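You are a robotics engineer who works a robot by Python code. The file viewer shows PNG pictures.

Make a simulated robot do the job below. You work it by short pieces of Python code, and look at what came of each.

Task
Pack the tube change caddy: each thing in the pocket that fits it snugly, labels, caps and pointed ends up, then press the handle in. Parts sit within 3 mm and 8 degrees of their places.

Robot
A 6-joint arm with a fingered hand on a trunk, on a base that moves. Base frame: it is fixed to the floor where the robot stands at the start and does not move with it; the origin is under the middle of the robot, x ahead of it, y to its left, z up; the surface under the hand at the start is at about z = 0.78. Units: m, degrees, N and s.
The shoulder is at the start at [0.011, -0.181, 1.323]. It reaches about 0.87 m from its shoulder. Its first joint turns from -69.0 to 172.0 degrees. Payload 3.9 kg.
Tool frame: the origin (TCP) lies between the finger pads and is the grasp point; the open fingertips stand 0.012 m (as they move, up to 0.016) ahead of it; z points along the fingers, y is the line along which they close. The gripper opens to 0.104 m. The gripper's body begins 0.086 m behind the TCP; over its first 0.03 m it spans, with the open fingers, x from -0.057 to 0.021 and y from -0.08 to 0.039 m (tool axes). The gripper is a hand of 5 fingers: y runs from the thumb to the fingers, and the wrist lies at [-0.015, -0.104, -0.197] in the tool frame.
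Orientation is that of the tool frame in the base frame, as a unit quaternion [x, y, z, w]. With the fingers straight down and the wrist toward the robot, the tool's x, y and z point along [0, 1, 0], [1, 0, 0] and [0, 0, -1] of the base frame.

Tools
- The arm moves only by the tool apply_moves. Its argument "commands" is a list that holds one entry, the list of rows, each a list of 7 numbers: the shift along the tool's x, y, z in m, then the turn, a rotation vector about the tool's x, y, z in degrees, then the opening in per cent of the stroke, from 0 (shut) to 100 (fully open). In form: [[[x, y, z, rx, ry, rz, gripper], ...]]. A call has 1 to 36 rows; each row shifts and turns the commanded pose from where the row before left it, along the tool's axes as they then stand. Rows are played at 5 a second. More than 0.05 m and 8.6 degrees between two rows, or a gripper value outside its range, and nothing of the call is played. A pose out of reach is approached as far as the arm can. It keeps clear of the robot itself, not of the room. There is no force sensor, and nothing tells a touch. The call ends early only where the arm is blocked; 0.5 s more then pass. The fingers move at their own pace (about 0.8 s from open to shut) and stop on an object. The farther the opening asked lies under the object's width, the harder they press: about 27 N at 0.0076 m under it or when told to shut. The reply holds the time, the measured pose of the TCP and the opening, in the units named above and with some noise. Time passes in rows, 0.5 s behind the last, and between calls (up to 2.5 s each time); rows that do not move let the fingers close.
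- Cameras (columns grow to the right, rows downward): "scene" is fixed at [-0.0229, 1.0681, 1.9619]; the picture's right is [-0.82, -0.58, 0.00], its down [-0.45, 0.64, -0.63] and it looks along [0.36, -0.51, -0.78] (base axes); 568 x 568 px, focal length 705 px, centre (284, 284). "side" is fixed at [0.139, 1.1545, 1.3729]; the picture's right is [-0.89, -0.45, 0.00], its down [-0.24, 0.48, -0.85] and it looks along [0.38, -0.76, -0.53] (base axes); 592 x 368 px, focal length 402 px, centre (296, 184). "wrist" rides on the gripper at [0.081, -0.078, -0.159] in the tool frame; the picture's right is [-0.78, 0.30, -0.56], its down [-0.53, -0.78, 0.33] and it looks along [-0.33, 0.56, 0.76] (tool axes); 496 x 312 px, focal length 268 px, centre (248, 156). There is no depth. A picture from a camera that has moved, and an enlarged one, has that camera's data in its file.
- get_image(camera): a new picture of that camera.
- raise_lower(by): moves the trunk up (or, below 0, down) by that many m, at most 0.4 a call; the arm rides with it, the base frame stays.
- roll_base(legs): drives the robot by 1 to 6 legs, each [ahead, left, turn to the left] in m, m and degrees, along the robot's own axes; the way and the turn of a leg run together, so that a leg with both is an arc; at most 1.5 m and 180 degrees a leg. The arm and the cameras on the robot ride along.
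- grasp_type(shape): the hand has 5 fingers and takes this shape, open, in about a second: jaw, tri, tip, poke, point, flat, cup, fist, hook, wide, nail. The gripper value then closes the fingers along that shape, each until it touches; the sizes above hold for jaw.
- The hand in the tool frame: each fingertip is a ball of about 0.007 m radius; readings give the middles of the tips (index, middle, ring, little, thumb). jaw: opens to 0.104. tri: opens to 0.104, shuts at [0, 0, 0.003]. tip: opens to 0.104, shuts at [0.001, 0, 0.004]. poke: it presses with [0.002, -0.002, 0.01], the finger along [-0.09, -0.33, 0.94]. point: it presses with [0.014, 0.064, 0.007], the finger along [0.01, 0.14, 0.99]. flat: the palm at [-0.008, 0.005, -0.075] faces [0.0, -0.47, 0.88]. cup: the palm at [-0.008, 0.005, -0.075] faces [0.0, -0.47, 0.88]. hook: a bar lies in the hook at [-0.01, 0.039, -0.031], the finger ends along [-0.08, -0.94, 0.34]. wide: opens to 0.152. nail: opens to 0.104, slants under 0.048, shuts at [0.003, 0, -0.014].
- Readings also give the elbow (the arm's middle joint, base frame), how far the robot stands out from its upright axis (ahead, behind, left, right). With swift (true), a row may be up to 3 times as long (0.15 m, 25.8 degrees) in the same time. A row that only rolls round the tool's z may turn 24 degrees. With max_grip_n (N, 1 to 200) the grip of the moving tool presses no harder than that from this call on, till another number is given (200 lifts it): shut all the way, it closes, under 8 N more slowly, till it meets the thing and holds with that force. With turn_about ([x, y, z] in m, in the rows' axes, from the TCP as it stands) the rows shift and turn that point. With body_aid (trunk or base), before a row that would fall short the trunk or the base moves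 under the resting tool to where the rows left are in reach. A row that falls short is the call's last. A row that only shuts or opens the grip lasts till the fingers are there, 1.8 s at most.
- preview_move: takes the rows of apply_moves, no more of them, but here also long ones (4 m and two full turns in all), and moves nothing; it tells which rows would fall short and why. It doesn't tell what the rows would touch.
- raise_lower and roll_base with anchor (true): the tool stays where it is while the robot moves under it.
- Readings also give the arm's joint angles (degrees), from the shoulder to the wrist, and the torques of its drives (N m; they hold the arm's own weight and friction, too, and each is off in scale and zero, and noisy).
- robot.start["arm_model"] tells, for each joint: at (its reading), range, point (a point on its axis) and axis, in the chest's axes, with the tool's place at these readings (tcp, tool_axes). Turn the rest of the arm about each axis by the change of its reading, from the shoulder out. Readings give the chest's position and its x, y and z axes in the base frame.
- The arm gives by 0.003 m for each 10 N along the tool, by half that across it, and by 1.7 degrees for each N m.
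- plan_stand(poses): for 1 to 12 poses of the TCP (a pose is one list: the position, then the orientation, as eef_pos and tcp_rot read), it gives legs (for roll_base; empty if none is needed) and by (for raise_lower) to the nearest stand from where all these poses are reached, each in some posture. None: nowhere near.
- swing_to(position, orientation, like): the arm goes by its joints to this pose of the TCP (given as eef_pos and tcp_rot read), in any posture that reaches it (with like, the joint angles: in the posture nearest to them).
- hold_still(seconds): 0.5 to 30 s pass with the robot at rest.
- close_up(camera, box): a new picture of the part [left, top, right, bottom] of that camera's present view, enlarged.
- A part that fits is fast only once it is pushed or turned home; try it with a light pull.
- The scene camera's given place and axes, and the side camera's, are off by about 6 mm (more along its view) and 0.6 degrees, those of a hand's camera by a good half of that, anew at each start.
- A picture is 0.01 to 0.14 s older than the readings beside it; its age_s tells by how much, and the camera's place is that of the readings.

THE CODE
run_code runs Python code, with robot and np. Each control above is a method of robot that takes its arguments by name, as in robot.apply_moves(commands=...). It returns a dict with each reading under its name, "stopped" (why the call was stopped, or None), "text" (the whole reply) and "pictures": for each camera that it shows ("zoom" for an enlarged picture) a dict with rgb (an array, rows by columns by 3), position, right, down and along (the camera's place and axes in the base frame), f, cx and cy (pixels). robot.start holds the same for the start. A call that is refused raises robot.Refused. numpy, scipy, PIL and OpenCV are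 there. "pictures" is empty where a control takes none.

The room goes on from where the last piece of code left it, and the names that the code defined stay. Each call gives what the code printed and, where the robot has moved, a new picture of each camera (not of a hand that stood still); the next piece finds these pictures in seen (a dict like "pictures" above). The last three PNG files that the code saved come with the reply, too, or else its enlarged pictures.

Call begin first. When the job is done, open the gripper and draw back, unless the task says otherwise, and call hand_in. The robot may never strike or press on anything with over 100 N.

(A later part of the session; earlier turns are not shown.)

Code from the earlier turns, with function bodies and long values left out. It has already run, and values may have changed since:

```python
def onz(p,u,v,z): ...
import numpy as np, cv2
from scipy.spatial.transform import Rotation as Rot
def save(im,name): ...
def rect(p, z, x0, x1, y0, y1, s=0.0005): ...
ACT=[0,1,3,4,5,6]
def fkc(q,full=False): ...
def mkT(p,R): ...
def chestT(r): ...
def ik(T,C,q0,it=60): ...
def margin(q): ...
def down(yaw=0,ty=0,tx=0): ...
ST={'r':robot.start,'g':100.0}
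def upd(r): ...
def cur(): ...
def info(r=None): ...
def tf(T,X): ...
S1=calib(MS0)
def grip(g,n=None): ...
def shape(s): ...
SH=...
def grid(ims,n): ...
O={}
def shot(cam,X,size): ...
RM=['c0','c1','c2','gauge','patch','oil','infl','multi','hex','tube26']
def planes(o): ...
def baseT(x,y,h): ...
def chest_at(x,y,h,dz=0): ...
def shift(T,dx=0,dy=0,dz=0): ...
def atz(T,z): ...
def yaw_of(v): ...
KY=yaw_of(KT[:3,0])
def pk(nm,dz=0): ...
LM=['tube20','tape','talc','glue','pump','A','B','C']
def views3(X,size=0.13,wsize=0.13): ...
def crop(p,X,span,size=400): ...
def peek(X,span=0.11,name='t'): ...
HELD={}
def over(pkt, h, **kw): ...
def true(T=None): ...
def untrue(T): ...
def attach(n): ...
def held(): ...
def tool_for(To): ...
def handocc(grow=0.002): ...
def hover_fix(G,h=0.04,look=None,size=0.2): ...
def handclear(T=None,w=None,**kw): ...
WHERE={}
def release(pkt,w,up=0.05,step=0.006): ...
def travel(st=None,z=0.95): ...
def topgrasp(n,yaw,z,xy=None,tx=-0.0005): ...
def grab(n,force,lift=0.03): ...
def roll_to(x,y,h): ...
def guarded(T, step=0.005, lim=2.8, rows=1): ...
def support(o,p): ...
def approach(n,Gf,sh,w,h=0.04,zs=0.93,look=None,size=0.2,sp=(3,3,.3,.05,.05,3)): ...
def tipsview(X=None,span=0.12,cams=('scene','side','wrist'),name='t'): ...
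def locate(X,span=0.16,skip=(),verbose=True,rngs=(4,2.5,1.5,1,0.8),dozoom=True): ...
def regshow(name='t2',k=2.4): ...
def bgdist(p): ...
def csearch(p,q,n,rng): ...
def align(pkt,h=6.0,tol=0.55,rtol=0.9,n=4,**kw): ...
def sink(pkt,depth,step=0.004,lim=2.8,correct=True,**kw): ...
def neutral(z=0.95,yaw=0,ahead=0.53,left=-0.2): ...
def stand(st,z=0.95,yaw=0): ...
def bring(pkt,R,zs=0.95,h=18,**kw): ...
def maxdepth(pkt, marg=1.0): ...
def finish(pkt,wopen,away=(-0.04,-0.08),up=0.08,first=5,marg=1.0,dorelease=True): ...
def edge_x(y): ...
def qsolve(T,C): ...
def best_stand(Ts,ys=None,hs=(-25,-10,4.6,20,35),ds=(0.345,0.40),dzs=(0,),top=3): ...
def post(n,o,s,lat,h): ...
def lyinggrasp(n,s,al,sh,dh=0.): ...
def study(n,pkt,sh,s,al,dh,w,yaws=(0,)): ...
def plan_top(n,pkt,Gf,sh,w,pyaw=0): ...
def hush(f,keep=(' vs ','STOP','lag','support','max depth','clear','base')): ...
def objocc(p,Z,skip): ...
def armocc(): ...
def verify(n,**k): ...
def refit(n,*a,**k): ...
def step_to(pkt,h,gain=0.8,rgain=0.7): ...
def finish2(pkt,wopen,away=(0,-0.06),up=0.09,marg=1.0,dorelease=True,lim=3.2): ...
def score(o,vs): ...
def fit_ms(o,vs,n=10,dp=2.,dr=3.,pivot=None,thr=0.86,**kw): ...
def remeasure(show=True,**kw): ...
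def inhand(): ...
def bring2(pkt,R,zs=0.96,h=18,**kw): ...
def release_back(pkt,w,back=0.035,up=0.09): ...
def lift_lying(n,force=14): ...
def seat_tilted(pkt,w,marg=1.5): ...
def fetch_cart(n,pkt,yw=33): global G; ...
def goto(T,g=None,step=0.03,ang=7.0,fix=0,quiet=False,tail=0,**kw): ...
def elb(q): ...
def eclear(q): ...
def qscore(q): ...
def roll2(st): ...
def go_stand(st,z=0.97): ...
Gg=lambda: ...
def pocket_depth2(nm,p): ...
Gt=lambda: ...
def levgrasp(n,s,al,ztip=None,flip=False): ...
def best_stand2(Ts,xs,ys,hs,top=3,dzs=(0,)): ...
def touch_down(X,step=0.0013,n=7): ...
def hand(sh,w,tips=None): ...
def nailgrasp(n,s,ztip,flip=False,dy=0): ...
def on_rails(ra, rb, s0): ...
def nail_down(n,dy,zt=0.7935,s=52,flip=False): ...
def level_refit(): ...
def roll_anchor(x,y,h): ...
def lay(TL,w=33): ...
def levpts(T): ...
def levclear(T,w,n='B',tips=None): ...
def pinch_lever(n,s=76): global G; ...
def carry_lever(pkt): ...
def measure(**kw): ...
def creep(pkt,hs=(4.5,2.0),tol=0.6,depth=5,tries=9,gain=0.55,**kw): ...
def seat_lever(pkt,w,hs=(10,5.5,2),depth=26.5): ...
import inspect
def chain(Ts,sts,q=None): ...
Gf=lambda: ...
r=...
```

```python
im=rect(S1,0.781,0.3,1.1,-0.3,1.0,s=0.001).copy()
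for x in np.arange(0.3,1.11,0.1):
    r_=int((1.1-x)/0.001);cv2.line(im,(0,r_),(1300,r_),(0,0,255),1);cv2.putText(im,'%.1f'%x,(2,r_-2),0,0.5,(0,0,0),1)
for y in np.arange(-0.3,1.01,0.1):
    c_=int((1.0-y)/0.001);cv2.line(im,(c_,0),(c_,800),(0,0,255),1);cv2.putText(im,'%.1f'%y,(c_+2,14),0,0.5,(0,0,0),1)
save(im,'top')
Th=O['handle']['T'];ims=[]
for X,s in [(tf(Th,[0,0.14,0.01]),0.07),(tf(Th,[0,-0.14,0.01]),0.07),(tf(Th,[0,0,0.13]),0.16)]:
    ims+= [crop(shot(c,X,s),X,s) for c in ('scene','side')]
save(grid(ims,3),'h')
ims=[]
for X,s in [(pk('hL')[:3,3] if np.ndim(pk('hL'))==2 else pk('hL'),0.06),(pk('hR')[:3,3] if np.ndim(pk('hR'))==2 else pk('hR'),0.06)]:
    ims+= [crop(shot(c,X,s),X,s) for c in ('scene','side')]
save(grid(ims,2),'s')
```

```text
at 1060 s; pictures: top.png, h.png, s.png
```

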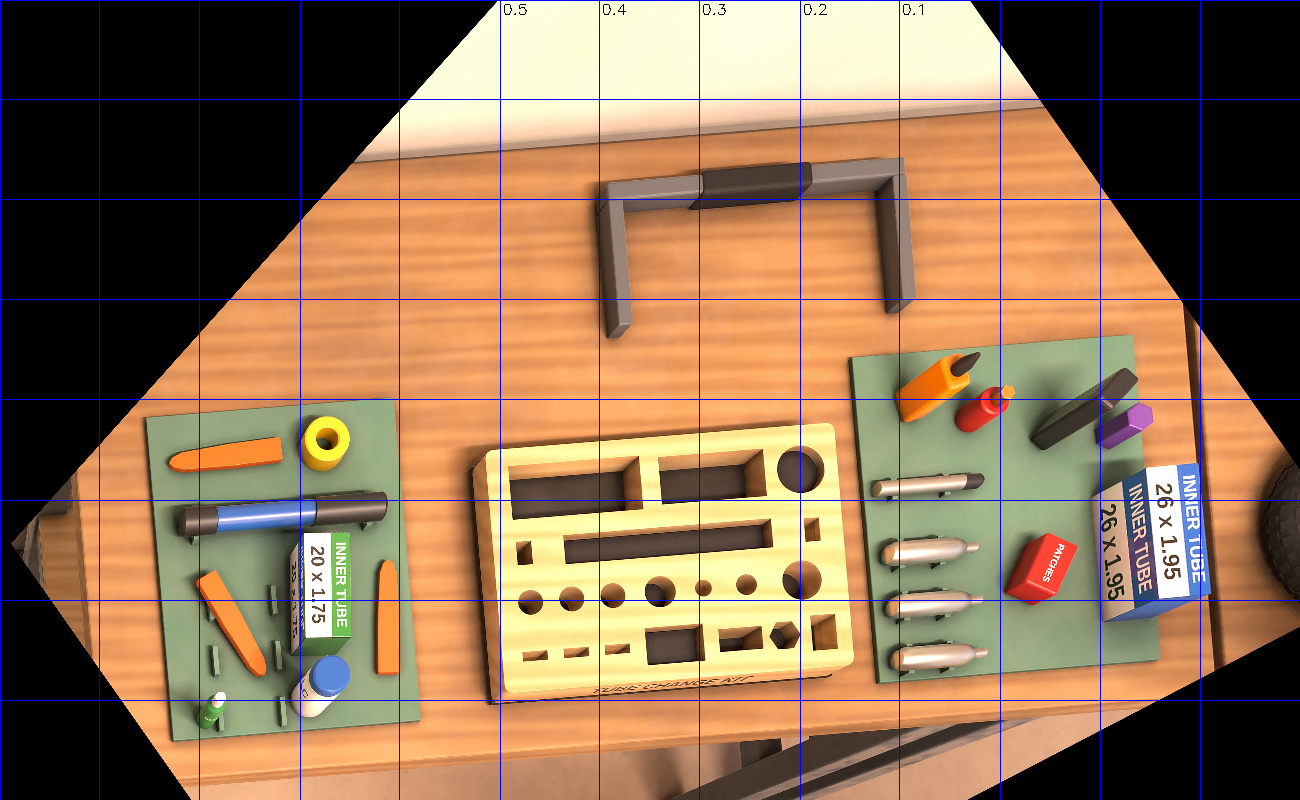

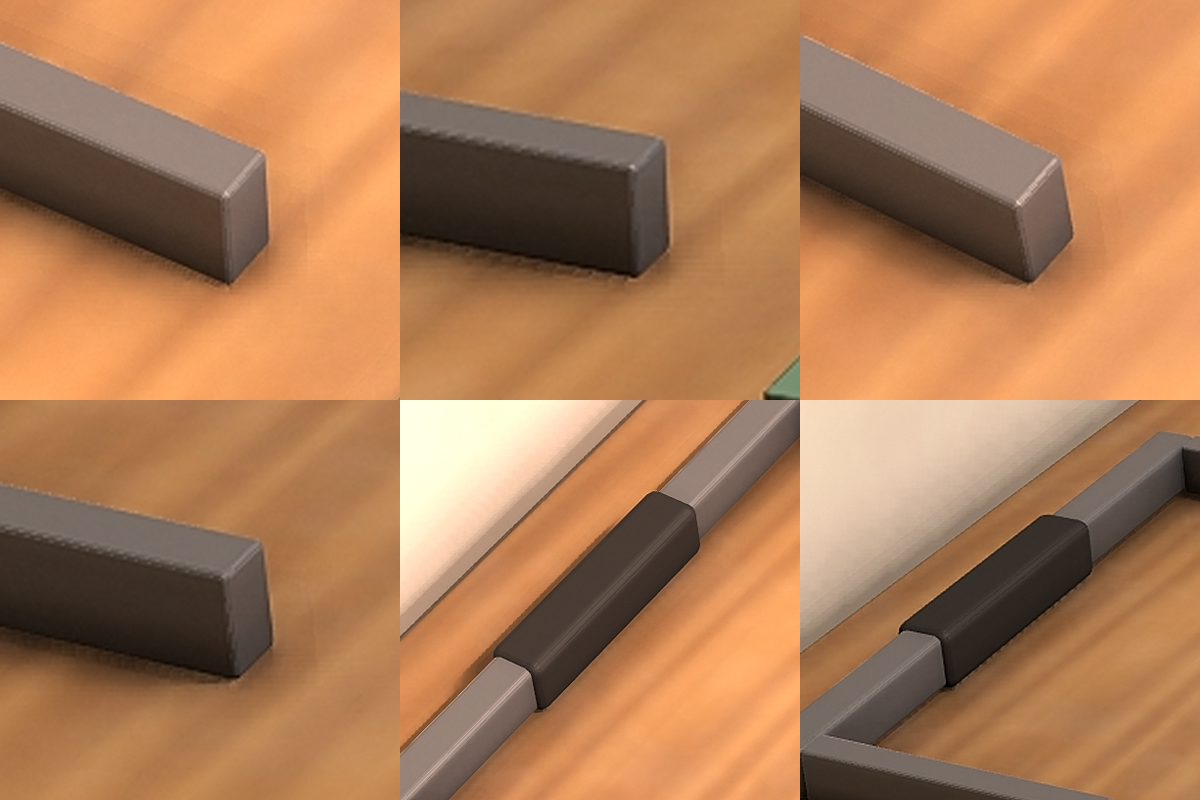

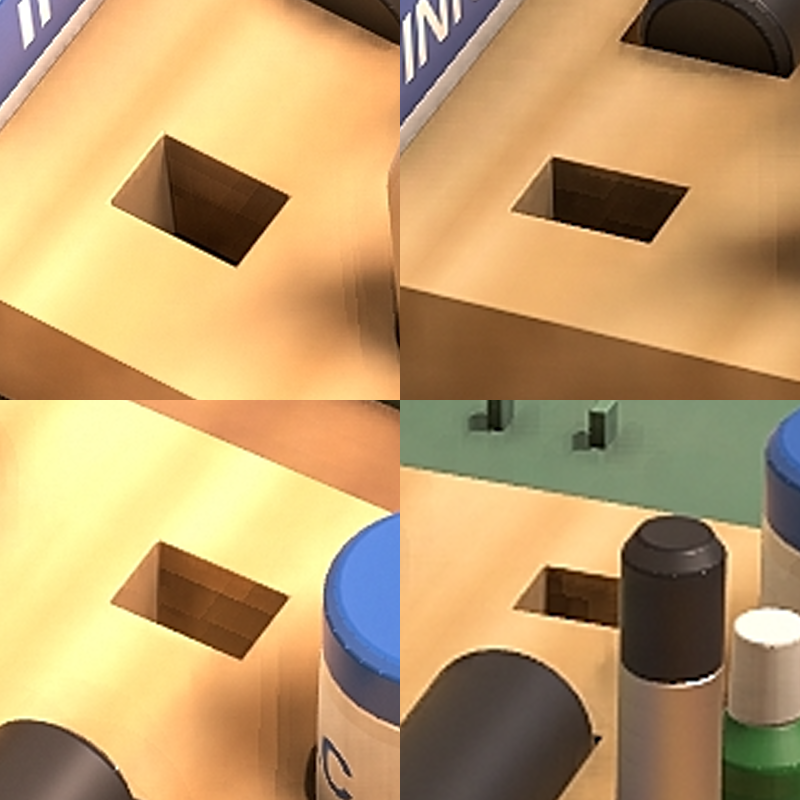

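```python
Th=O['handle']['T'].copy()
def hgrasp_flat(ty=0,tx=0,dz=0.0005,dy=0.0):
    Th=O['handle']['T'];a=Th[:3,2].copy();a[2]=0;a/=np.linalg.norm(a);R=down(yaw_of(a),ty,tx);c=tf(Th,[0,dy,0.1309]);c[2]=0.781+0.0124+dz
    return mkT(c-R@np.array([-0.0006,0,0.0038]),R)
G1=hgrasp_flat();print(np.round(G1,3))
for sh in ('tri','jaw'):
    S_=hand(sh,42);print(sh,np.round((S_[:,:3]-S_[:,3:4]).min(0)*1000),np.round((S_[:,:3]+S_[:,3:4]).max(0)*1000))
st=best_stand2([G1,atz(G1,0.87)],(0.335,0.36),(0.0,0.1,0.2,0.3,0.4),(40,60,75,90,100),top=8,dzs=(0,-0.08,-0.16))
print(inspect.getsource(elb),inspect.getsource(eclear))
```

```text
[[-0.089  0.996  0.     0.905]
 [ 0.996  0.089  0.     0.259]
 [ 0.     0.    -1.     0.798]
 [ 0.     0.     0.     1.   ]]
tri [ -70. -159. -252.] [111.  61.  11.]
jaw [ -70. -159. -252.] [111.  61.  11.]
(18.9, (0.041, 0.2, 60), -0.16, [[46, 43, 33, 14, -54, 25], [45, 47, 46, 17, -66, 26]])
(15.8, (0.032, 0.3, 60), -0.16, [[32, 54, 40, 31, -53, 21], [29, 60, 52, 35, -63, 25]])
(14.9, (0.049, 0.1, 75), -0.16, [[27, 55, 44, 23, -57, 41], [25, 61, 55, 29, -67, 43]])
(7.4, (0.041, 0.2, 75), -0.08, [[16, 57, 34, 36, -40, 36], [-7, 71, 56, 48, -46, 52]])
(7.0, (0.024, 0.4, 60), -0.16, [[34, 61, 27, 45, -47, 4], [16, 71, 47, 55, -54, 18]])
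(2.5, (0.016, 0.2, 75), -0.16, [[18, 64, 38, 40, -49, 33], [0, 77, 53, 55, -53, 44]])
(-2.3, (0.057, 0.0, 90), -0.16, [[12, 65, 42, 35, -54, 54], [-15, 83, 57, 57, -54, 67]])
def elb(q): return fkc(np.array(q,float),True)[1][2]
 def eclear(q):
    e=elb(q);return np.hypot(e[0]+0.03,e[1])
at 1060 s; pictures: none, as the robot has not moved
```

```python
def armpts(q,C):
    P=np.array(fkc(np.array(q,float),True)[1]);P=tf(C,P);return P
q=np.array(ST['r']['joint angles']);print(np.round(armpts(q,chestT(ST['r'])),3),ST['r']['elbow'])
ITEMS=[n for n in WHERE]
IP=np.vstack([tf(O[n]['T'],np.vstack(SH[O[n]['kind']](O[n]['d']))) for n in ITEMS])[::3];print(IP.shape,IP[:,2].max())
def armclear(q,C):
    P=armpts(q,C);out=[]
    for a,b,r in ((P[1],P[3],0.07),(P[3],P[5],0.06)):
        X=a+(b-a)*np.linspace(0,1,15)[:,None];out.append(np.linalg.norm(X[:,None]-IP[None],axis=2).min()-r)
    return round(min(out)*1000)
res=[]
for dz in (-0.16,-0.2,-0.24):
  for h in (40,50,58,66):
    for y in (0.12,0.18,0.24,0.3,0.36):
        st=(edge_x(y)-0.335,y,h);C=chest_at(*st,dz);qs=[qsolve(T,C) for T in (G1,atz(G1,0.87))]
        if any(q is None for q in qs): continue
        res.append((round(min(qscore(q) for q in qs),1),np.round(st,3).tolist(),dz,armclear(qs[0],C),np.round(qs[0][ACT]).tolist()))
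res.sort(key=lambda a:-a[0])
for a in res[:10]: print(a)
```

```text
[[ 0.107 -0.058  1.323]
 [ 0.176 -0.047  1.323]
 [ 0.251 -0.022  1.001]
 [ 0.241  0.076  0.974]
 [ 0.226  0.281  1.039]
 [ 0.264  0.317  1.024]] [0.2513, -0.0218, 0.9997]
(2770, 3) 0.8980304013503702
(np.float64(25.1), [0.047, 0.12, 66.0], -0.24, 48, [46.0, 47.0, 45.0, 13.0, -68.0, 31.0])
(np.float64(24.0), [0.037, 0.24, 58.0], -0.2, 56, [43.0, 47.0, 42.0, 19.0, -61.0, 23.0])
(np.float64(23.5), [0.037, 0.24, 58.0], -0.24, 38, [44.0, 49.0, 47.0, 20.0, -67.0, 23.0])
(np.float64(23.2), [0.042, 0.18, 58.0], -0.24, 42, [53.0, 42.0, 41.0, 10.0, -66.0, 24.0])
(np.float64(22.6), [0.047, 0.12, 66.0], -0.2, 66, [45.0, 45.0, 40.0, 12.0, -62.0, 32.0])
(np.float64(19.8), [0.032, 0.3, 50.0], -0.24, 47, [57.0, 42.0, 35.0, 15.0, -62.0, 12.0])
(np.float64(19.6), [0.042, 0.18, 58.0], -0.2, 62, [52.0, 40.0, 35.0, 9.0, -59.0, 24.0])
(np.float64(19.4), [0.042, 0.18, 66.0], -0.16, 79, [34.0, 50.0, 42.0, 21.0, -56.0, 32.0])
(np.float64(19.1), [0.032, 0.3, 58.0], -0.16, 79, [38.0, 51.0, 37.0, 27.0, -52.0, 18.0])
(np.float64(18.9), [0.037, 0.24, 58.0], -0.16, 77, [45.0, 45.0, 34.0, 17.0, -53.0, 21.0])
at 1060 s; pictures: none, as the robot has not moved
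```

```python
def armclear(q,C):
    P=armpts(q,C);out=[]
    for i,r in ((1,0.07),(2,0.065),(3,0.055),(4,0.055)):
        X=P[i]+(P[i+1]-P[i])*np.linspace(0,1,12)[:,None];out.append(np.linalg.norm(X[:,None]-IP[None],axis=2).min()-r)
    return round(min(out)*1000)
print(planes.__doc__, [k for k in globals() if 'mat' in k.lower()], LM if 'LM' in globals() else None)
def Rup(a,yaw=KY):  # a = 0 fingers down, 90 fingers level, pointing away from the table edge
    return down(yaw)@Rot.from_euler('x',-a,degrees=True).as_matrix()
print(np.round(Rup(90),2))
p2=np.array([0.447,0.71,0.912])
def ikchain(Ts,C,q):
    out=[]
    for T in Ts:
        q,e=ik(T,C,q)
        if e>1e-3: return None
        out.append(q.copy())
    return np.array(out)
Ts=[mkT(p2+[0.06*(1-a/90),0,0.04],Rup(a)) for a in np.arange(0,91,7.5)]+[mkT(p2,Rup(90))]
res=[]
for dz in (0,-0.1,-0.19):
  for h in (0,20,40,60,80):
    for y in (0.3,0.4,0.5,0.58):
      for d in (0.40,0.48,0.56):
        st=(edge_x(y)-d,y,h);C=chest_at(*st,dz);q0=qsolve(Ts[0],C)
        if q0 is None: continue
        Q=ikchain(Ts,C,q0)
        if Q is None: continue
        s=min(min(margin(q),(q[3]-2)*0.6,(80-q[1])*0.8,abs(q[5])*1.2,(eclear(q)-0.21)*600) for q in Q)
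        res.append((round(s,1),np.round(st,3).tolist(),dz,min(armclear(q,C) for q in Q[[0,6,-1]]),np.round(Q[[0,6,-1]][:,ACT]).astype(int).tolist()))
res.sort(key=lambda a:-a[0])
for a in res[:10]: print(a)
```

```text
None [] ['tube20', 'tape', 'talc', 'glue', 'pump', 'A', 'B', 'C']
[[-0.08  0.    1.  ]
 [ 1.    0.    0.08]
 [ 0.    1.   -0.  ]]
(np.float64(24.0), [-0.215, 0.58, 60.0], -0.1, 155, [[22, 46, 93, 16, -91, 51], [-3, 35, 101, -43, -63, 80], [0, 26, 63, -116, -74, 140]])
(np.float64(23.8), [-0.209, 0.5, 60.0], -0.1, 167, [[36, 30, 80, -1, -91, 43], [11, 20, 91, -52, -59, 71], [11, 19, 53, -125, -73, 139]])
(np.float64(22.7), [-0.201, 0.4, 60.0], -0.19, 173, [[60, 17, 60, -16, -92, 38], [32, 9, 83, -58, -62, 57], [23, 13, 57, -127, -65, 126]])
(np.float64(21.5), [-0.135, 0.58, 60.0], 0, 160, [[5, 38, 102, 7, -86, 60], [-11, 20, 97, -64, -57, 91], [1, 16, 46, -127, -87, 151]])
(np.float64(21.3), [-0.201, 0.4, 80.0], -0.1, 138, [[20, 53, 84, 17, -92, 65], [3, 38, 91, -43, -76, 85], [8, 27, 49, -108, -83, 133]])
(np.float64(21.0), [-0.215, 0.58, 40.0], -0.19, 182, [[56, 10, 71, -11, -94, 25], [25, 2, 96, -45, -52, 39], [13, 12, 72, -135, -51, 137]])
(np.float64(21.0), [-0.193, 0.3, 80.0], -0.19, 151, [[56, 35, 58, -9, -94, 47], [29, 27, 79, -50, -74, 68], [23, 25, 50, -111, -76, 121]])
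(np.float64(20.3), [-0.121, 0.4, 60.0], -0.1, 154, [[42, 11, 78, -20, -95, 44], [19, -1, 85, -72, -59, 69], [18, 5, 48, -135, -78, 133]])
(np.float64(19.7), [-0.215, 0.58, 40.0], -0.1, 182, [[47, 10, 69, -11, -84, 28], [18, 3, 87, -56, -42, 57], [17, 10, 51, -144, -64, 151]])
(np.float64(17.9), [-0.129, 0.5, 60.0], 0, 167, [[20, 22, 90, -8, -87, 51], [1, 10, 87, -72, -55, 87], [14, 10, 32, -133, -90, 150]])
at 1060 s; pictures: none, as the robot has not moved
```

```python
goto(shift(ST['cmd'],dz=0.04),quiet=True)
go_stand((0.04,0.18,64),1.0);info()
shape('tri');grip(38/1.04,200)
goto(mkT([0.77,0.25,1.0],G1[:3,:3]),quiet=True,tail=1);info()
goto(mkT([0.78,0.25,0.94],G1[:3,:3]),quiet=True,tail=1);info();print(armclear(ST['r']['joint angles'],chestT(ST['r'])))
r=upd(robot.raise_lower(by=-0.05));info();print(r['chest axes'],r['trunk travel left (down, up)'])
```

```text
base [0.04, 0.1818, 63.6]
t 1068.5 p [0.5067, 0.5406, 0.9995] q [0.226, 0.974, 0.002, -0.002] w 0.0232 J [23.0, 6.4, 0.0, 106.0, 6.3, -91.6, 1.8] base [0.04, 0.1818, 63.6] chest [0.0311, 0.1558, 1.3219]
w 0.0383 [[8.8, 26.5, 4.3], [-8.6, 25.3, 4.2], [-24.7, -7.2, -55.7], [-35.7, -8.0, -62.1], [0.1, -26.6, 3.3]]
Traceback (most recent call last):
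  File "code129", line 4, in <module>
    goto(mkT([0.77,0.25,1.0],G1[:3,:3]),quiet=True,tail=1);info()
    ~~~~^^^^^^^^^^^^^^^^^^^^^^^^^^^^^^^^^^^^^^^^^^^^^^^^^^
RuntimeError: preview: would fall short: row 12, 13, 14 (row 12: the arm can't take that pose from this posture; short by 0.007 m and 1.0 degrees; the last pose is in reach with the trunk moved by -0.35 m; with body_aid the robot looks for a place from which the rows are in reach)
fingertips at the last pose, as now bent (base frame): [[0.796, 0.259, 0.997], [0.797, 0.242, 0.997], [0.766, 0.224, 1.057], [0.766, 0.213, 1.063], [0.744, 0.247, 0.998]]
at 1071 s; pictures: scene, wrist, side
```

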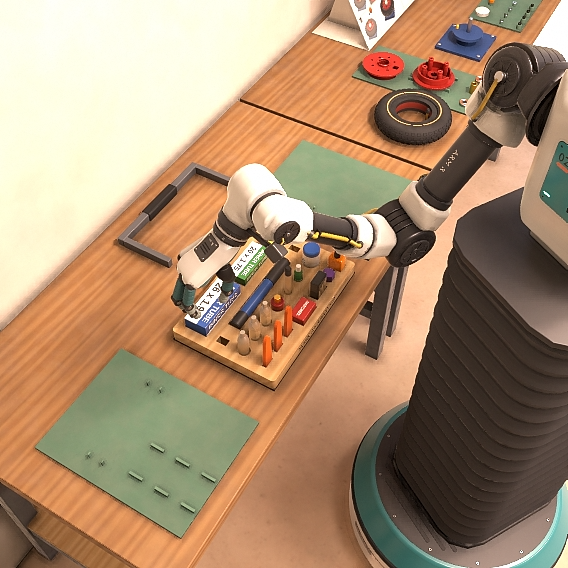

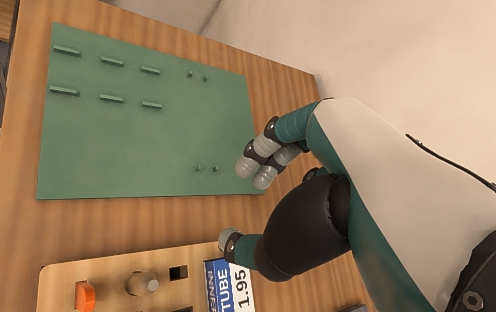

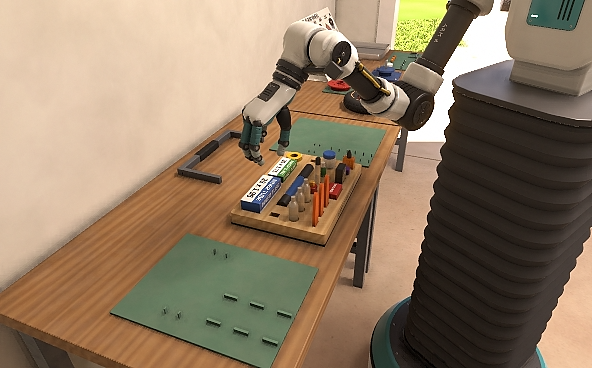

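```python
b=ST['r']['robot x, y, heading'];R1=G1[:3,:3]
def chain2(L,b=None):
    b=ST['r']['robot x, y, heading'] if b is None else b
    for T,dz in L:
        C=chest_at(*b,dz);q=qsolve(T,C)
        print(np.round(T[:3,3],3),dz,None if q is None else (np.round(q[ACT]).astype(int).tolist(),round(qscore(q),1),armclear(q,C)))
chain2([(mkT(p,R1),dz) for p,dz in [([0.72,0.47,0.98],0),([0.74,0.47,0.93],0),([0.74,0.47,0.88],-0.05),([0.74,0.47,0.88],-0.1),([0.78,0.45,0.87],-0.1),([0.78,0.45,0.87],-0.19),([0.84,0.35,0.86],-0.19),([0.86,0.3,0.85],-0.19),([0.905,0.259,0.84],-0.19),([0.905,0.259,0.798],-0.19)]])
```

```text
[0.72 0.47 0.98] 0 ([35, 22, 71, -10, -83, 49], np.float64(31.9), 134)
[0.74 0.47 0.93] 0 ([36, 21, 60, -11, -72, 51], np.float64(34.7), 118)
[0.74 0.47 0.88] -0.05 ([36, 21, 60, -11, -72, 51], np.float64(34.7), 69)
[0.74 0.47 0.88] -0.1 ([38, 23, 66, -9, -80, 48], np.float64(34.9), 41)
[0.78 0.45 0.87] -0.1 ([40, 26, 58, -6, -74, 46], np.float64(33.3), 49)
[0.78 0.45 0.87] -0.19 ([46, 28, 65, -5, -86, 42], np.float64(29.3), 5)
[0.84 0.35 0.86] -0.19 ([38, 43, 66, 11, -80, 40], np.float64(29.6), 32)
[0.86 0.3  0.85] -0.19 ([32, 50, 66, 19, -76, 40], np.float64(23.9), 62)
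[0.905 0.259 0.84 ] -0.19 ([40, 51, 49, 20, -67, 30], np.float64(23.0), 78)
[0.905 0.259 0.798] -0.19 ([39, 49, 43, 19, -60, 29], np.float64(24.8), 64)
at 1071 s; pictures: none, as the robot has not moved
```

```python
L_=[([0.72,0.47,0.98],0),([0.82,0.42,0.94],0),([0.82,0.42,0.89],-0.05),([0.82,0.42,0.89],-0.11),([0.87,0.33,0.88],-0.11),([0.87,0.33,0.88],-0.19),([0.90,0.259,0.85],-0.19)]
chain2([(mkT(p,R1),dz) for p,dz in L_])
goto(mkT([0.72,0.47,0.98],R1),quiet=True);goto(mkT([0.80,0.43,0.95],R1),quiet=True,tail=1);info()
r=upd(robot.raise_lower(by=-0.05));ST['cmd']=shift(ST['cmd'],dz=-0.05);info();print(r['chest axes'],r['trunk travel left (down, up)'],armclear(r['joint angles'],chestT(r)))
```

```text
[0.72 0.47 0.98] 0 ([35, 22, 71, -10, -83, 49], np.float64(31.9), 134)
[0.82 0.42 0.94] 0 ([43, 29, 45, -3, -63, 44], np.float64(25.5), 153)
[0.82 0.42 0.89] -0.05 ([43, 29, 45, -3, -63, 44], np.float64(25.5), 104)
[0.82 0.42 0.89] -0.11 ([44, 32, 54, -1, -73, 41], np.float64(30.9), 73)
[0.87 0.33 0.88] -0.11 ([40, 42, 51, 10, -67, 36], np.float64(29.2), 107)
[0.87 0.33 0.88] -0.19 ([44, 45, 58, 12, -77, 34], np.float64(28.1), 57)
[0.9   0.259 0.85 ] -0.19 ([38, 52, 53, 21, -69, 31], np.float64(22.1), 81)
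t 1075.2 p [0.8006, 0.4297, 0.9525] q [0.676, 0.737, 0.0, 0.001] w 0.0389 J [39.9, 28.2, 0.0, 53.9, -4.6, -69.6, 45.7] base [0.04, 0.1818, 63.6] chest [0.0316, 0.1546, 1.3213]
t 1076.4 p [0.8011, 0.4297, 0.9021] q [0.676, 0.737, 0.0, 0.001] w 0.0389 J [39.7, 28.7, 0.0, 55.6, -4.0, -70.3, 45.9] base [0.04, 0.1818, 63.6] chest [0.035, 0.1589, 1.2708]
[[0.4422, 0.8967, -0.0203], [-0.8969, 0.4423, 0.0034], [0.0121, 0.0167, 0.9998]] [-0.375, 0.082] 94
at 1076 s; pictures: scene, wrist, side
```

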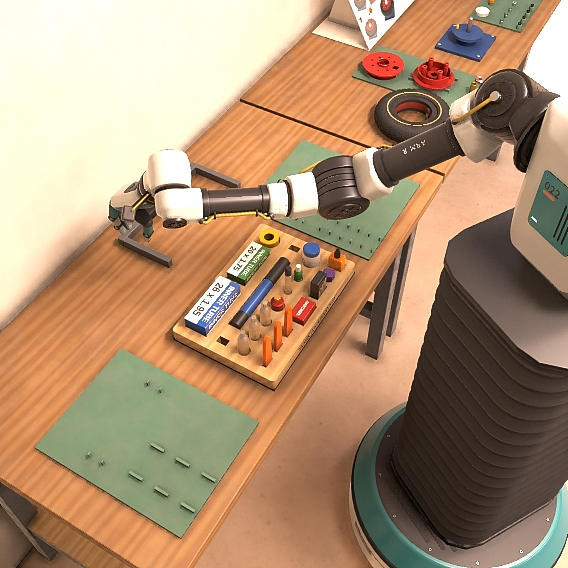

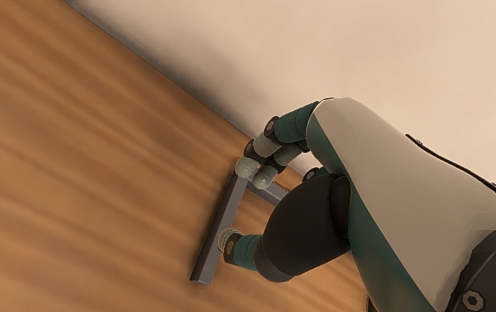

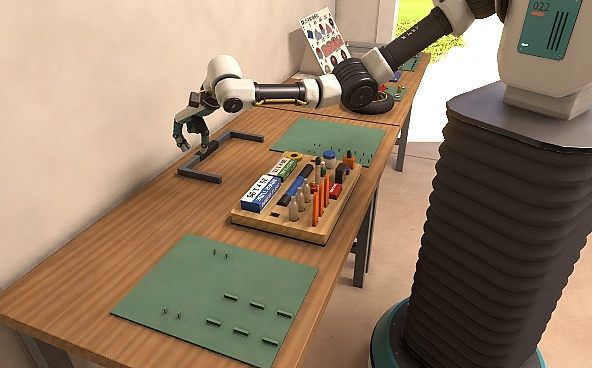

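```python
print(r['stands out'])
r=upd(robot.raise_lower(by=-0.06,anchor=True));info();print(r['chest axes'],r['trunk travel left (down, up)'],r['stands out'],r['elbow'],armclear(r['joint angles'],chestT(r)),r.get('cut short'))
C=chestT(r)
for p in ([0.87,0.33,0.88],[0.90,0.259,0.85],[0.905,0.259,0.798]):
    q=qsolve(mkT(p,R1),C);print(p,None if q is None else (np.round(q[ACT]),qscore(q),armclear(q,C)))
```

```text
[0.602, 0.307, 0.286, 0.635]
t 1078.0 p [0.8014, 0.43, 0.9019] q [0.676, 0.737, 0.0, 0.001] w 0.0389 J [42.0, 31.6, 0.0, 65.7, -0.9, -80.6, 43.8] base [0.04, 0.1818, 63.6] chest [0.0381, 0.167, 1.2116]
[[0.4415, 0.8956, -0.0548], [-0.8968, 0.4423, 0.0035], [0.0274, 0.0476, 0.9985]] [-0.315, 0.142] [0.602, 0.307, 0.286, 0.635] [0.4558, 0.2253, 1.0119] 61 None
[0.87, 0.33, 0.88] (array([ 38.,  44.,  57.,  13., -69.,  38.]), np.float64(28.627537226281664), 101)
[0.9, 0.259, 0.85] (array([ 34.,  50.,  49.,  22., -59.,  34.]), np.float64(23.953766731956843), 121)
[0.905, 0.259, 0.798] (array([ 42.,  45.,  31.,  17., -47.,  28.]), np.float64(17.21813748532158), 103)
at 1078 s; pictures: scene, wrist, side
```

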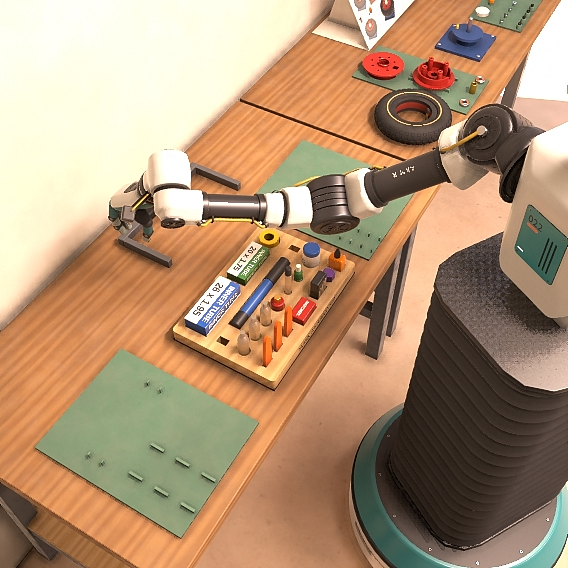

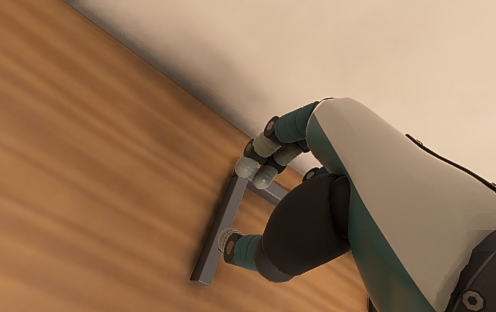

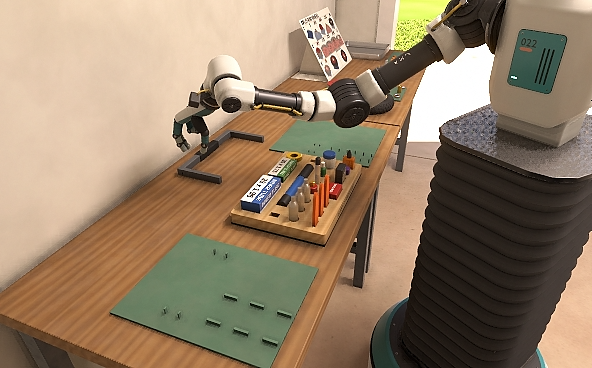

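```python
goto(mkT([0.87,0.30,0.875],R1),quiet=True,tail=1);info()
r=upd(robot.raise_lower(by=-0.05,anchor=True));info();print(r['chest axes'],r['stands out'],r['elbow'],armclear(r['joint angles'],chestT(r)),r.get('cut short'))
goto(mkT([0.885,0.258,0.845],R1),quiet=True,tail=1);info()
Xg=tf(O['handle']['T'],[0,0,0.131])
w=locate(Xg,0.2)
v=peek(Xg+[0.01,0,0.03],0.2)
print(np.round(true(),4))
```

```text
t 1080.0 p [0.8704, 0.2997, 0.8745] q [0.676, 0.737, 0.0, 0.001] w 0.0389 J [30.2, 48.7, 0.0, 63.0, 18.4, -69.2, 41.4] base [0.04, 0.1818, 63.6] chest [0.0382, 0.1653, 1.212]
t 1081.5 p [0.8693, 0.3002, 0.8759] q [0.676, 0.737, 0.0, 0.001] w 0.0389 J [30.5, 54.7, 0.0, 71.7, 23.9, -76.3, 43.5] base [0.04, 0.1818, 63.6] chest [0.0441, 0.1767, 1.1612]
[[0.4399, 0.8928, -0.0973], [-0.8968, 0.4423, 0.0042], [0.0468, 0.0854, 0.9952]] [0.516, 0.307, 0.286, 0.753] [0.5093, 0.111, 0.999] 96 None
t 1082.5 p [0.8844, 0.2566, 0.8472] q [0.676, 0.737, 0.0, 0.001] w 0.0389 J [22.4, 59.7, 0.0, 69.1, 30.6, -67.9, 44.5] base [0.04, 0.1818, 63.7] chest [0.0443, 0.1766, 1.1612]
E [-0.2  -1.14 -0.21 -0.07 -0.22 -0.06] read-cmd [-0.6 -1.4  2.2] (432, 0.18)
[[-0.0877  0.9961  0.0038  0.8848]
 [ 0.9961  0.0877 -0.0012  0.2569]
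 [-0.0015  0.0037 -1.      0.8448]
 [ 0.      0.      0.      1.    ]]
at 1082 s; pictures: scene, wrist, side, t.png
```

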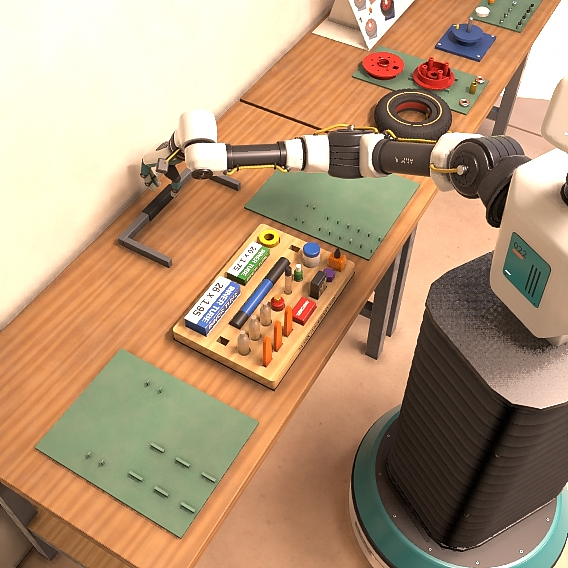

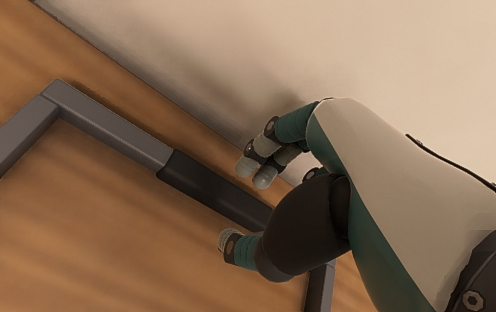

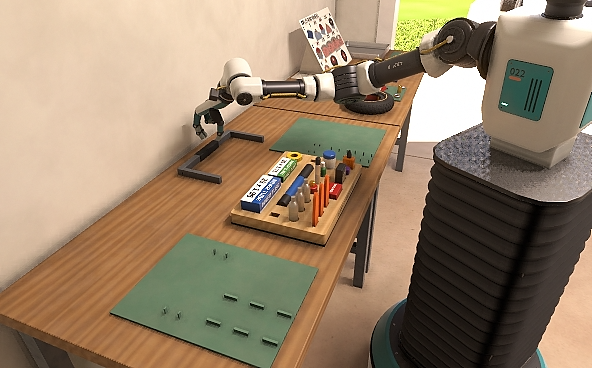

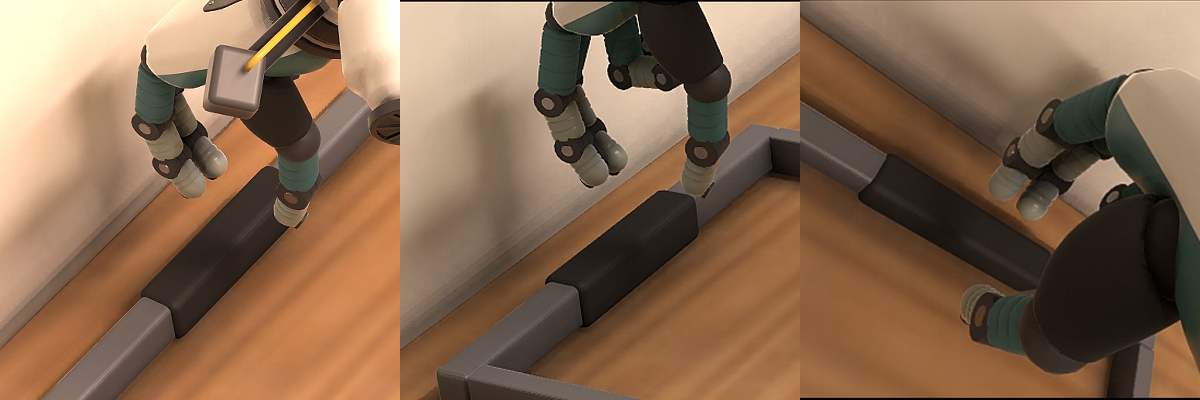

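```python
print(O['handle']['T'][:3,3]);refit('handle',w,sp=(3,3,0.3,0.3,0.3,2));print(np.round(O['handle']['T'],4))
G1=hgrasp_flat(dz=0.0006);R1=G1[:3,:3];ya=R1[:,1]
grip(35/1.04)
goto(untrue(shift(G1,*(-0.002*ya+[0,0,0.035]))),quiet=True,tail=1,step=0.008);locate(Xg,0.2,dozoom=False)
print('tips in handle frame',np.round(tf(np.linalg.inv(O['handle']['T'])@true(),ST['r']['fingertips'])[[0,1,4]]*1000,1).tolist())
guarded(untrue(shift(G1,*(-0.002*ya+[0,0,0.004]))));locate(Xg,0.2,dozoom=False)
print('tips in handle frame',np.round(tf(np.linalg.inv(O['handle']['T'])@true(),ST['r']['fingertips'])[[0,1,4]]*1000,1).tolist());info()
v=peek(Xg+[0.01,0,0.015],0.14)
```

```text
[0.7745 0.2467 0.7908]
handle dx [-0.1 -0.   0.1  0.  -0.  -0. ] p [774.4 246.7 790.8]  res [(951, 0.1), (608, 0.12), (461, 0.26)]
support [(1068, 0.87), (619, 0.92), (461, 1.0)]
[[-0.0118  0.0885  0.996   0.7744]
 [-0.0023 -0.9961  0.0885  0.2467]
 [ 0.9999 -0.0012  0.0119  0.7908]
 [ 0.      0.      0.      1.    ]]
w 0.033 [[7.9, 22.1, 3.0], [-8.6, 20.7, 2.7], [-24.5, -6.7, -57.1], [-36.6, -8.4, -62.9], [0.5, -16.6, 1.6]]
E [ 0.39  0.85 -1.82 -0.27 -0.13 -0.13] read-cmd [ 0.4  0.5 -0.1] (396, 0.19)
tips in handle frame [[34.2, -10.9, 153.7], [35.0, 7.2, 154.3], [36.6, -2.9, 103.9]]
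lag z [1.5, 1.3, -0.1, 1.3, -0.7, 0.1]
E [ 0.08  0.87 -2.14 -0.55 -0.12 -0.39] read-cmd [ 0.2  1.5 -0.2] (357, 0.25)
tips in handle frame [[4.5, -8.9, 152.3], [5.4, 9.2, 152.8], [6.9, -1.1, 102.5]]
t 1088.0 p [0.9026, 0.2593, 0.8034] q [0.676, 0.736, -0.002, 0.0] w 0.0352 J [31.3, 52.7, 0.0, 55.1, 24.5, -61.5, 36.7] base [0.04, 0.1818, 63.6] chest [0.0444, 0.1767, 1.1612]
at 1088 s; pictures: scene, wrist, side, pre.png, t.png
```

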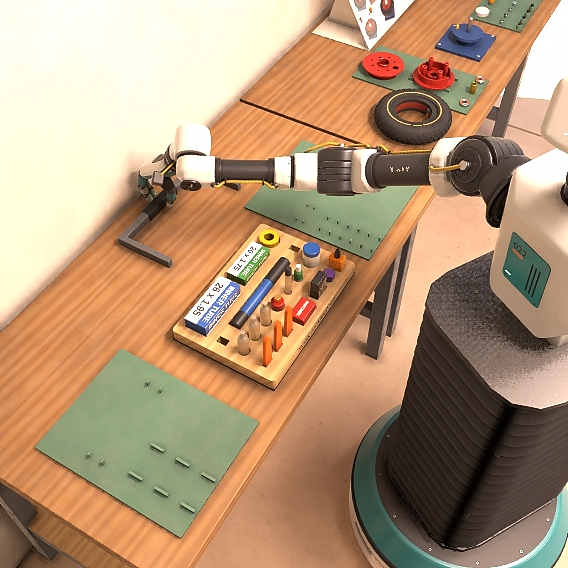

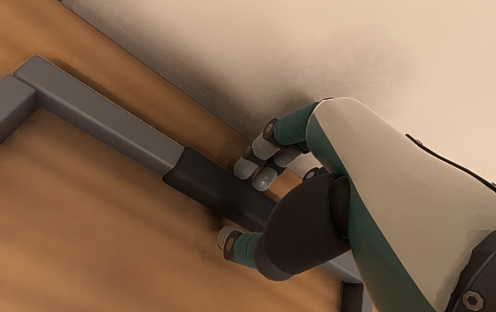

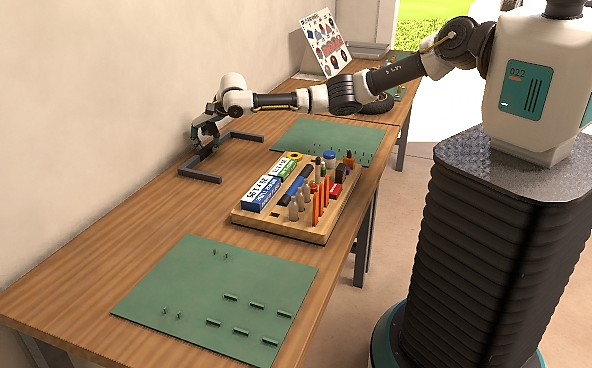

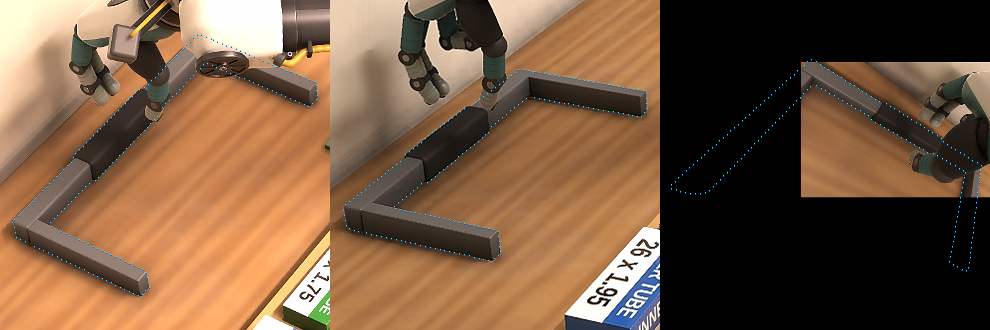

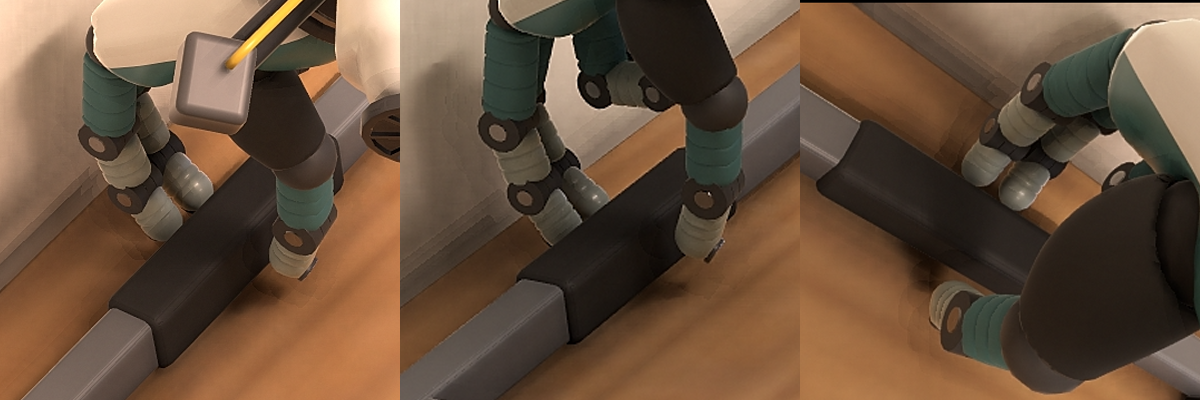

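```python
goto(shift(ST['cmd'],*(0.0022*ya+[0,0,-0.0042])),quiet=True,tail=1,step=0.003);locate(Xg,0.2,dozoom=False)
print('tips in handle frame',np.round(tf(np.linalg.inv(O['handle']['T'])@true(),ST['r']['fingertips'])[[0,1,4]]*1000,1).tolist())
tq0=np.mean([robot.hold_still(seconds=0.5)['joint torques'] for i in range(2)],0)
grip(0,200);upd(robot.hold_still(seconds=0.7));locate(Xg,0.2,dozoom=False);attach('handle')
print('tips in handle frame',np.round(tf(np.linalg.inv(O['handle']['T'])@true(),ST['r']['fingertips'])[[0,1,4]]*1000,1).tolist())
goto(shift(ST['cmd'],*(-0.004*ya+[0,0,0.02])),step=0.004,quiet=True,tail=1);info()
tq1=np.mean([upd(robot.hold_still(seconds=0.5))['joint torques'] for i in range(2)],0);print(tq0,tq1)
o=measure(span=0.3,wspan=0.25,sp=(3,3,3,4,4,4),rngs=(5,3,2,1.3,1,0.8));print(np.round(HELD['rel'],4))
```

```text
E [ 0.47  0.47 -2.39 -0.53 -0.13 -0.36] read-cmd [ 0.6 -0.8  1.4] (362, 0.24)
tips in handle frame [[0.0, -8.5, 154.8], [0.9, 9.6, 155.3], [2.4, -0.6, 105.0]]
w 0.0171 [[7.6, 16.0, 4.0], [-7.6, 16.2, 4.1], [-25.1, -7.5, -63.2], [-35.6, -6.8, -67.2], [0.3, -17.2, 1.6]]
E [ 1.42  0.17 -2.36 -0.38 -0.17 -0.25] read-cmd [ 0.9 -1.1  1.2] (338, 0.18)
tips in handle frame [[0.5, -7.4, 148.1], [0.4, 7.8, 148.3], [3.3, -0.2, 114.9]]
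t 1093.7 p [0.9011, 0.2581, 0.8203] q [0.676, 0.737, -0.001, 0.0] w 0.017 J [30.0, 54.4, 0.0, 58.4, 26.0, -63.8, 37.8] base [0.04, 0.1818, 63.6] chest [0.0442, 0.1769, 1.1612]
[ 7.045 19.32   0.06   4.215 -0.955  0.405  0.045] [ 7.4   20.675  0.035  4.355 -1.13   0.48   0.075]
E [ 1.09  0.24 -1.07 -0.2  -0.05 -0.27] read-cmd [0.6 0.3 0.9] (0, None)
handle dx [ 0.1 -0.7 -0.3 -1.6  0.8 -0.5] p [770.1 246.6 813.6]  res [(794, 0.12), (661, 0.17), (330, 0.36)]
[[ 0.0238 -0.9997 -0.0062  0.0001]
 [ 0.005  -0.0061  1.     -0.1321]
 [-0.9997 -0.0238  0.0048  0.0049]
 [ 0.      0.      0.      1.    ]]
at 1095 s; pictures: scene, wrist, side, t.png
```

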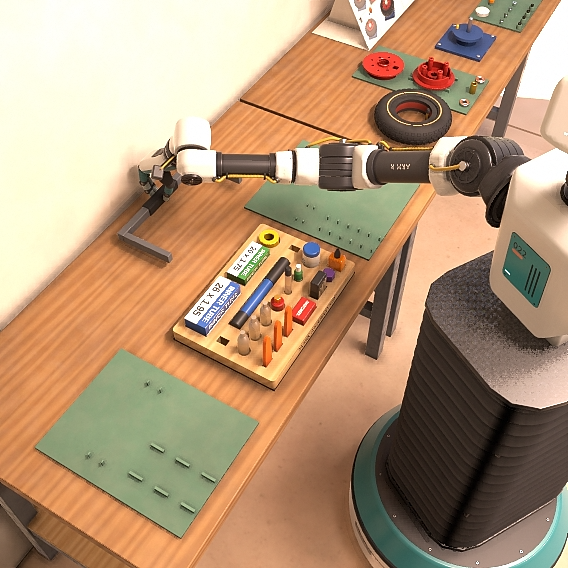

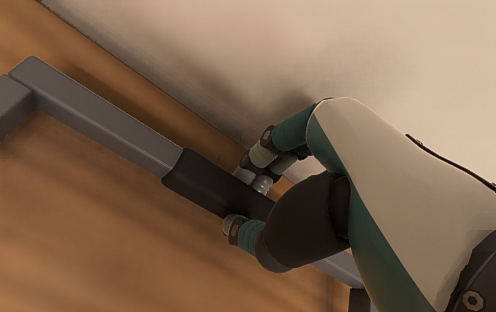

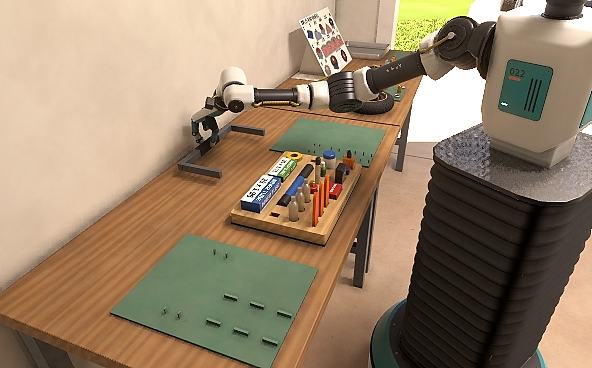

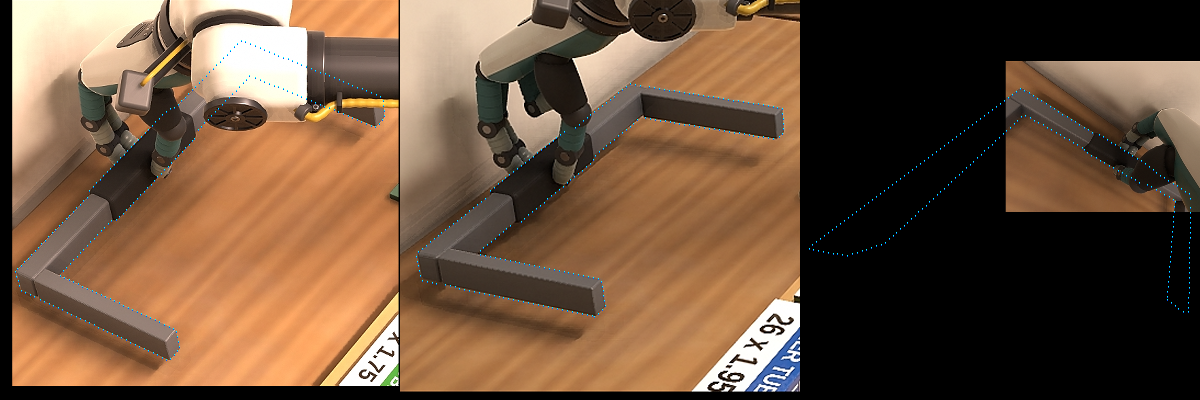

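```python
goto(mkT([0.86,0.31,0.875],R1),quiet=True,tail=1,step=0.015)
r=upd(robot.raise_lower(by=0.05,anchor=True));print(r.get('cut short'))
goto(mkT([0.83,0.39,0.90],R1),quiet=True,tail=1,step=0.015);info();print(armclear(ST['r']['joint angles'],chestT(ST['r'])))
r=upd(robot.raise_lower(by=0.11,anchor=True));print(r.get('cut short'));info()
goto(mkT([0.77,0.42,0.98],R1),quiet=True,tail=1,step=0.015);info();print(armclear(ST['r']['joint angles'],chestT(ST['r'])),r['trunk travel left (down, up)'])
```

```text
None
t 1100.3 p [0.8293, 0.3906, 0.9014] q [0.676, 0.737, -0.001, 0.0] w 0.0161 J [40.4, 37.7, 0.0, 65.4, 5.5, -79.0, 42.1] base [0.04, 0.1818, 63.6] chest [0.0383, 0.1675, 1.2074]
77
None
t 1102.6 p [0.8292, 0.3902, 0.9003] q [0.676, 0.737, -0.001, 0.0] w 0.0166 J [39.5, 31.0, 0.0, 43.0, -1.6, -58.3, 44.5] base [0.04, 0.1818, 63.6] chest [0.034, 0.1567, 1.3193]
t 1104.4 p [0.7675, 0.4206, 0.9803] q [0.676, 0.737, -0.001, 0.0] w 0.0166 J [33.3, 29.7, 0.0, 70.9, -2.0, -80.9, 47.3] base [0.04, 0.1818, 63.6] chest [0.0321, 0.1553, 1.3193]
143 [-0.425, 0.032]
at 1104 s; pictures: scene, wrist, side
```

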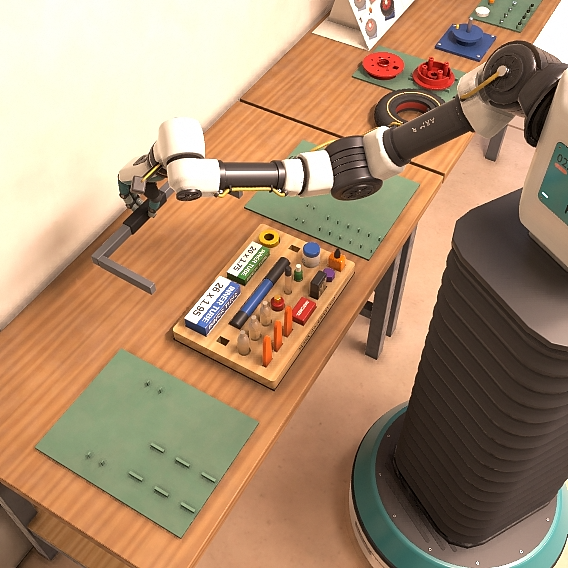

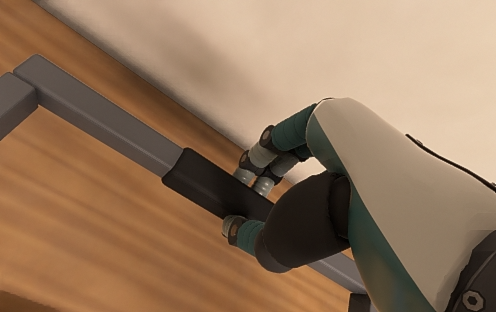

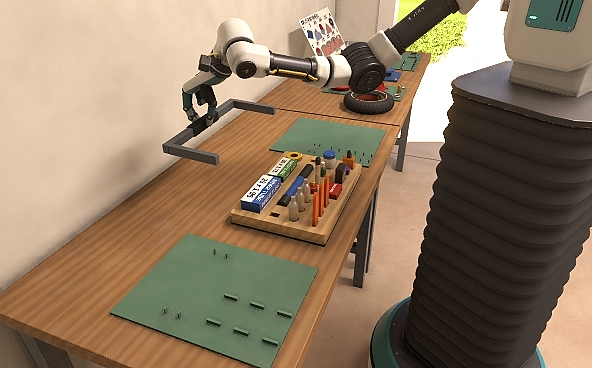

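```python
def roll_plain(x,y,h):
    b=ST['r']['robot x, y, heading'];Tb=np.linalg.inv(baseT(*b))@ST['cmd'];d=np.linalg.inv(baseT(*b))@np.array([x,y,0,1]);legs=[[float(d[0]),float(d[1]),0]]
    if abs(h-b[2])>1.5: legs.append([0,0,float(h-b[2])])
    r=upd(robot.roll_base(legs=legs));print('base',r['robot x, y, heading'],r.get('cut short'),r.get('stopped'));ST['cmd']=cur();ST['E']=np.zeros(6)
roll_plain(-0.01,0.46,63.6);roll_plain(-0.20,0.54,60);info()
print(type(RM), RM if not isinstance(RM,np.ndarray) else RM.shape)
ex=np.array([np.cos(np.radians(KY)),np.sin(np.radians(KY)),0]);ey=np.array([-ex[1],ex[0],0])
im=rect(S1,0.7857,0.38,0.52,0.52,0.92,s=0.00033).copy()
for y in np.arange(0.54,0.92,0.02):
    c_=int((0.92-y)/0.00033);cv2.line(im,(c_,0),(c_,25),(0,0,255),1);cv2.putText(im,'%.2f'%y,(c_+2,38),0,0.4,(0,0,0),1)
r_=int((0.52-0.45)/0.00033);cv2.line(im,(0,r_),(1300,r_),(0,0,255),1);save(im,'top')
```

```text
base [-0.0072, 0.4586, 63.4] None None
base [-0.2005, 0.537, 60.4] None None
t 1109.8 p [0.5406, 0.7326, 0.9815] q [0.698, 0.716, -0.002, 0.0] w 0.0169 J [33.4, 29.7, 0.0, 70.9, -2.0, -81.1, 47.3] base [-0.2005, 0.537, 60.4] chest [-0.2094, 0.5109, 1.3193]
<class 'list'> ['c0', 'c1', 'c2', 'gauge', 'patch', 'oil', 'infl', 'multi', 'hex', 'tube26']
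at 1110 s; pictures: scene, wrist, side, top.png
```

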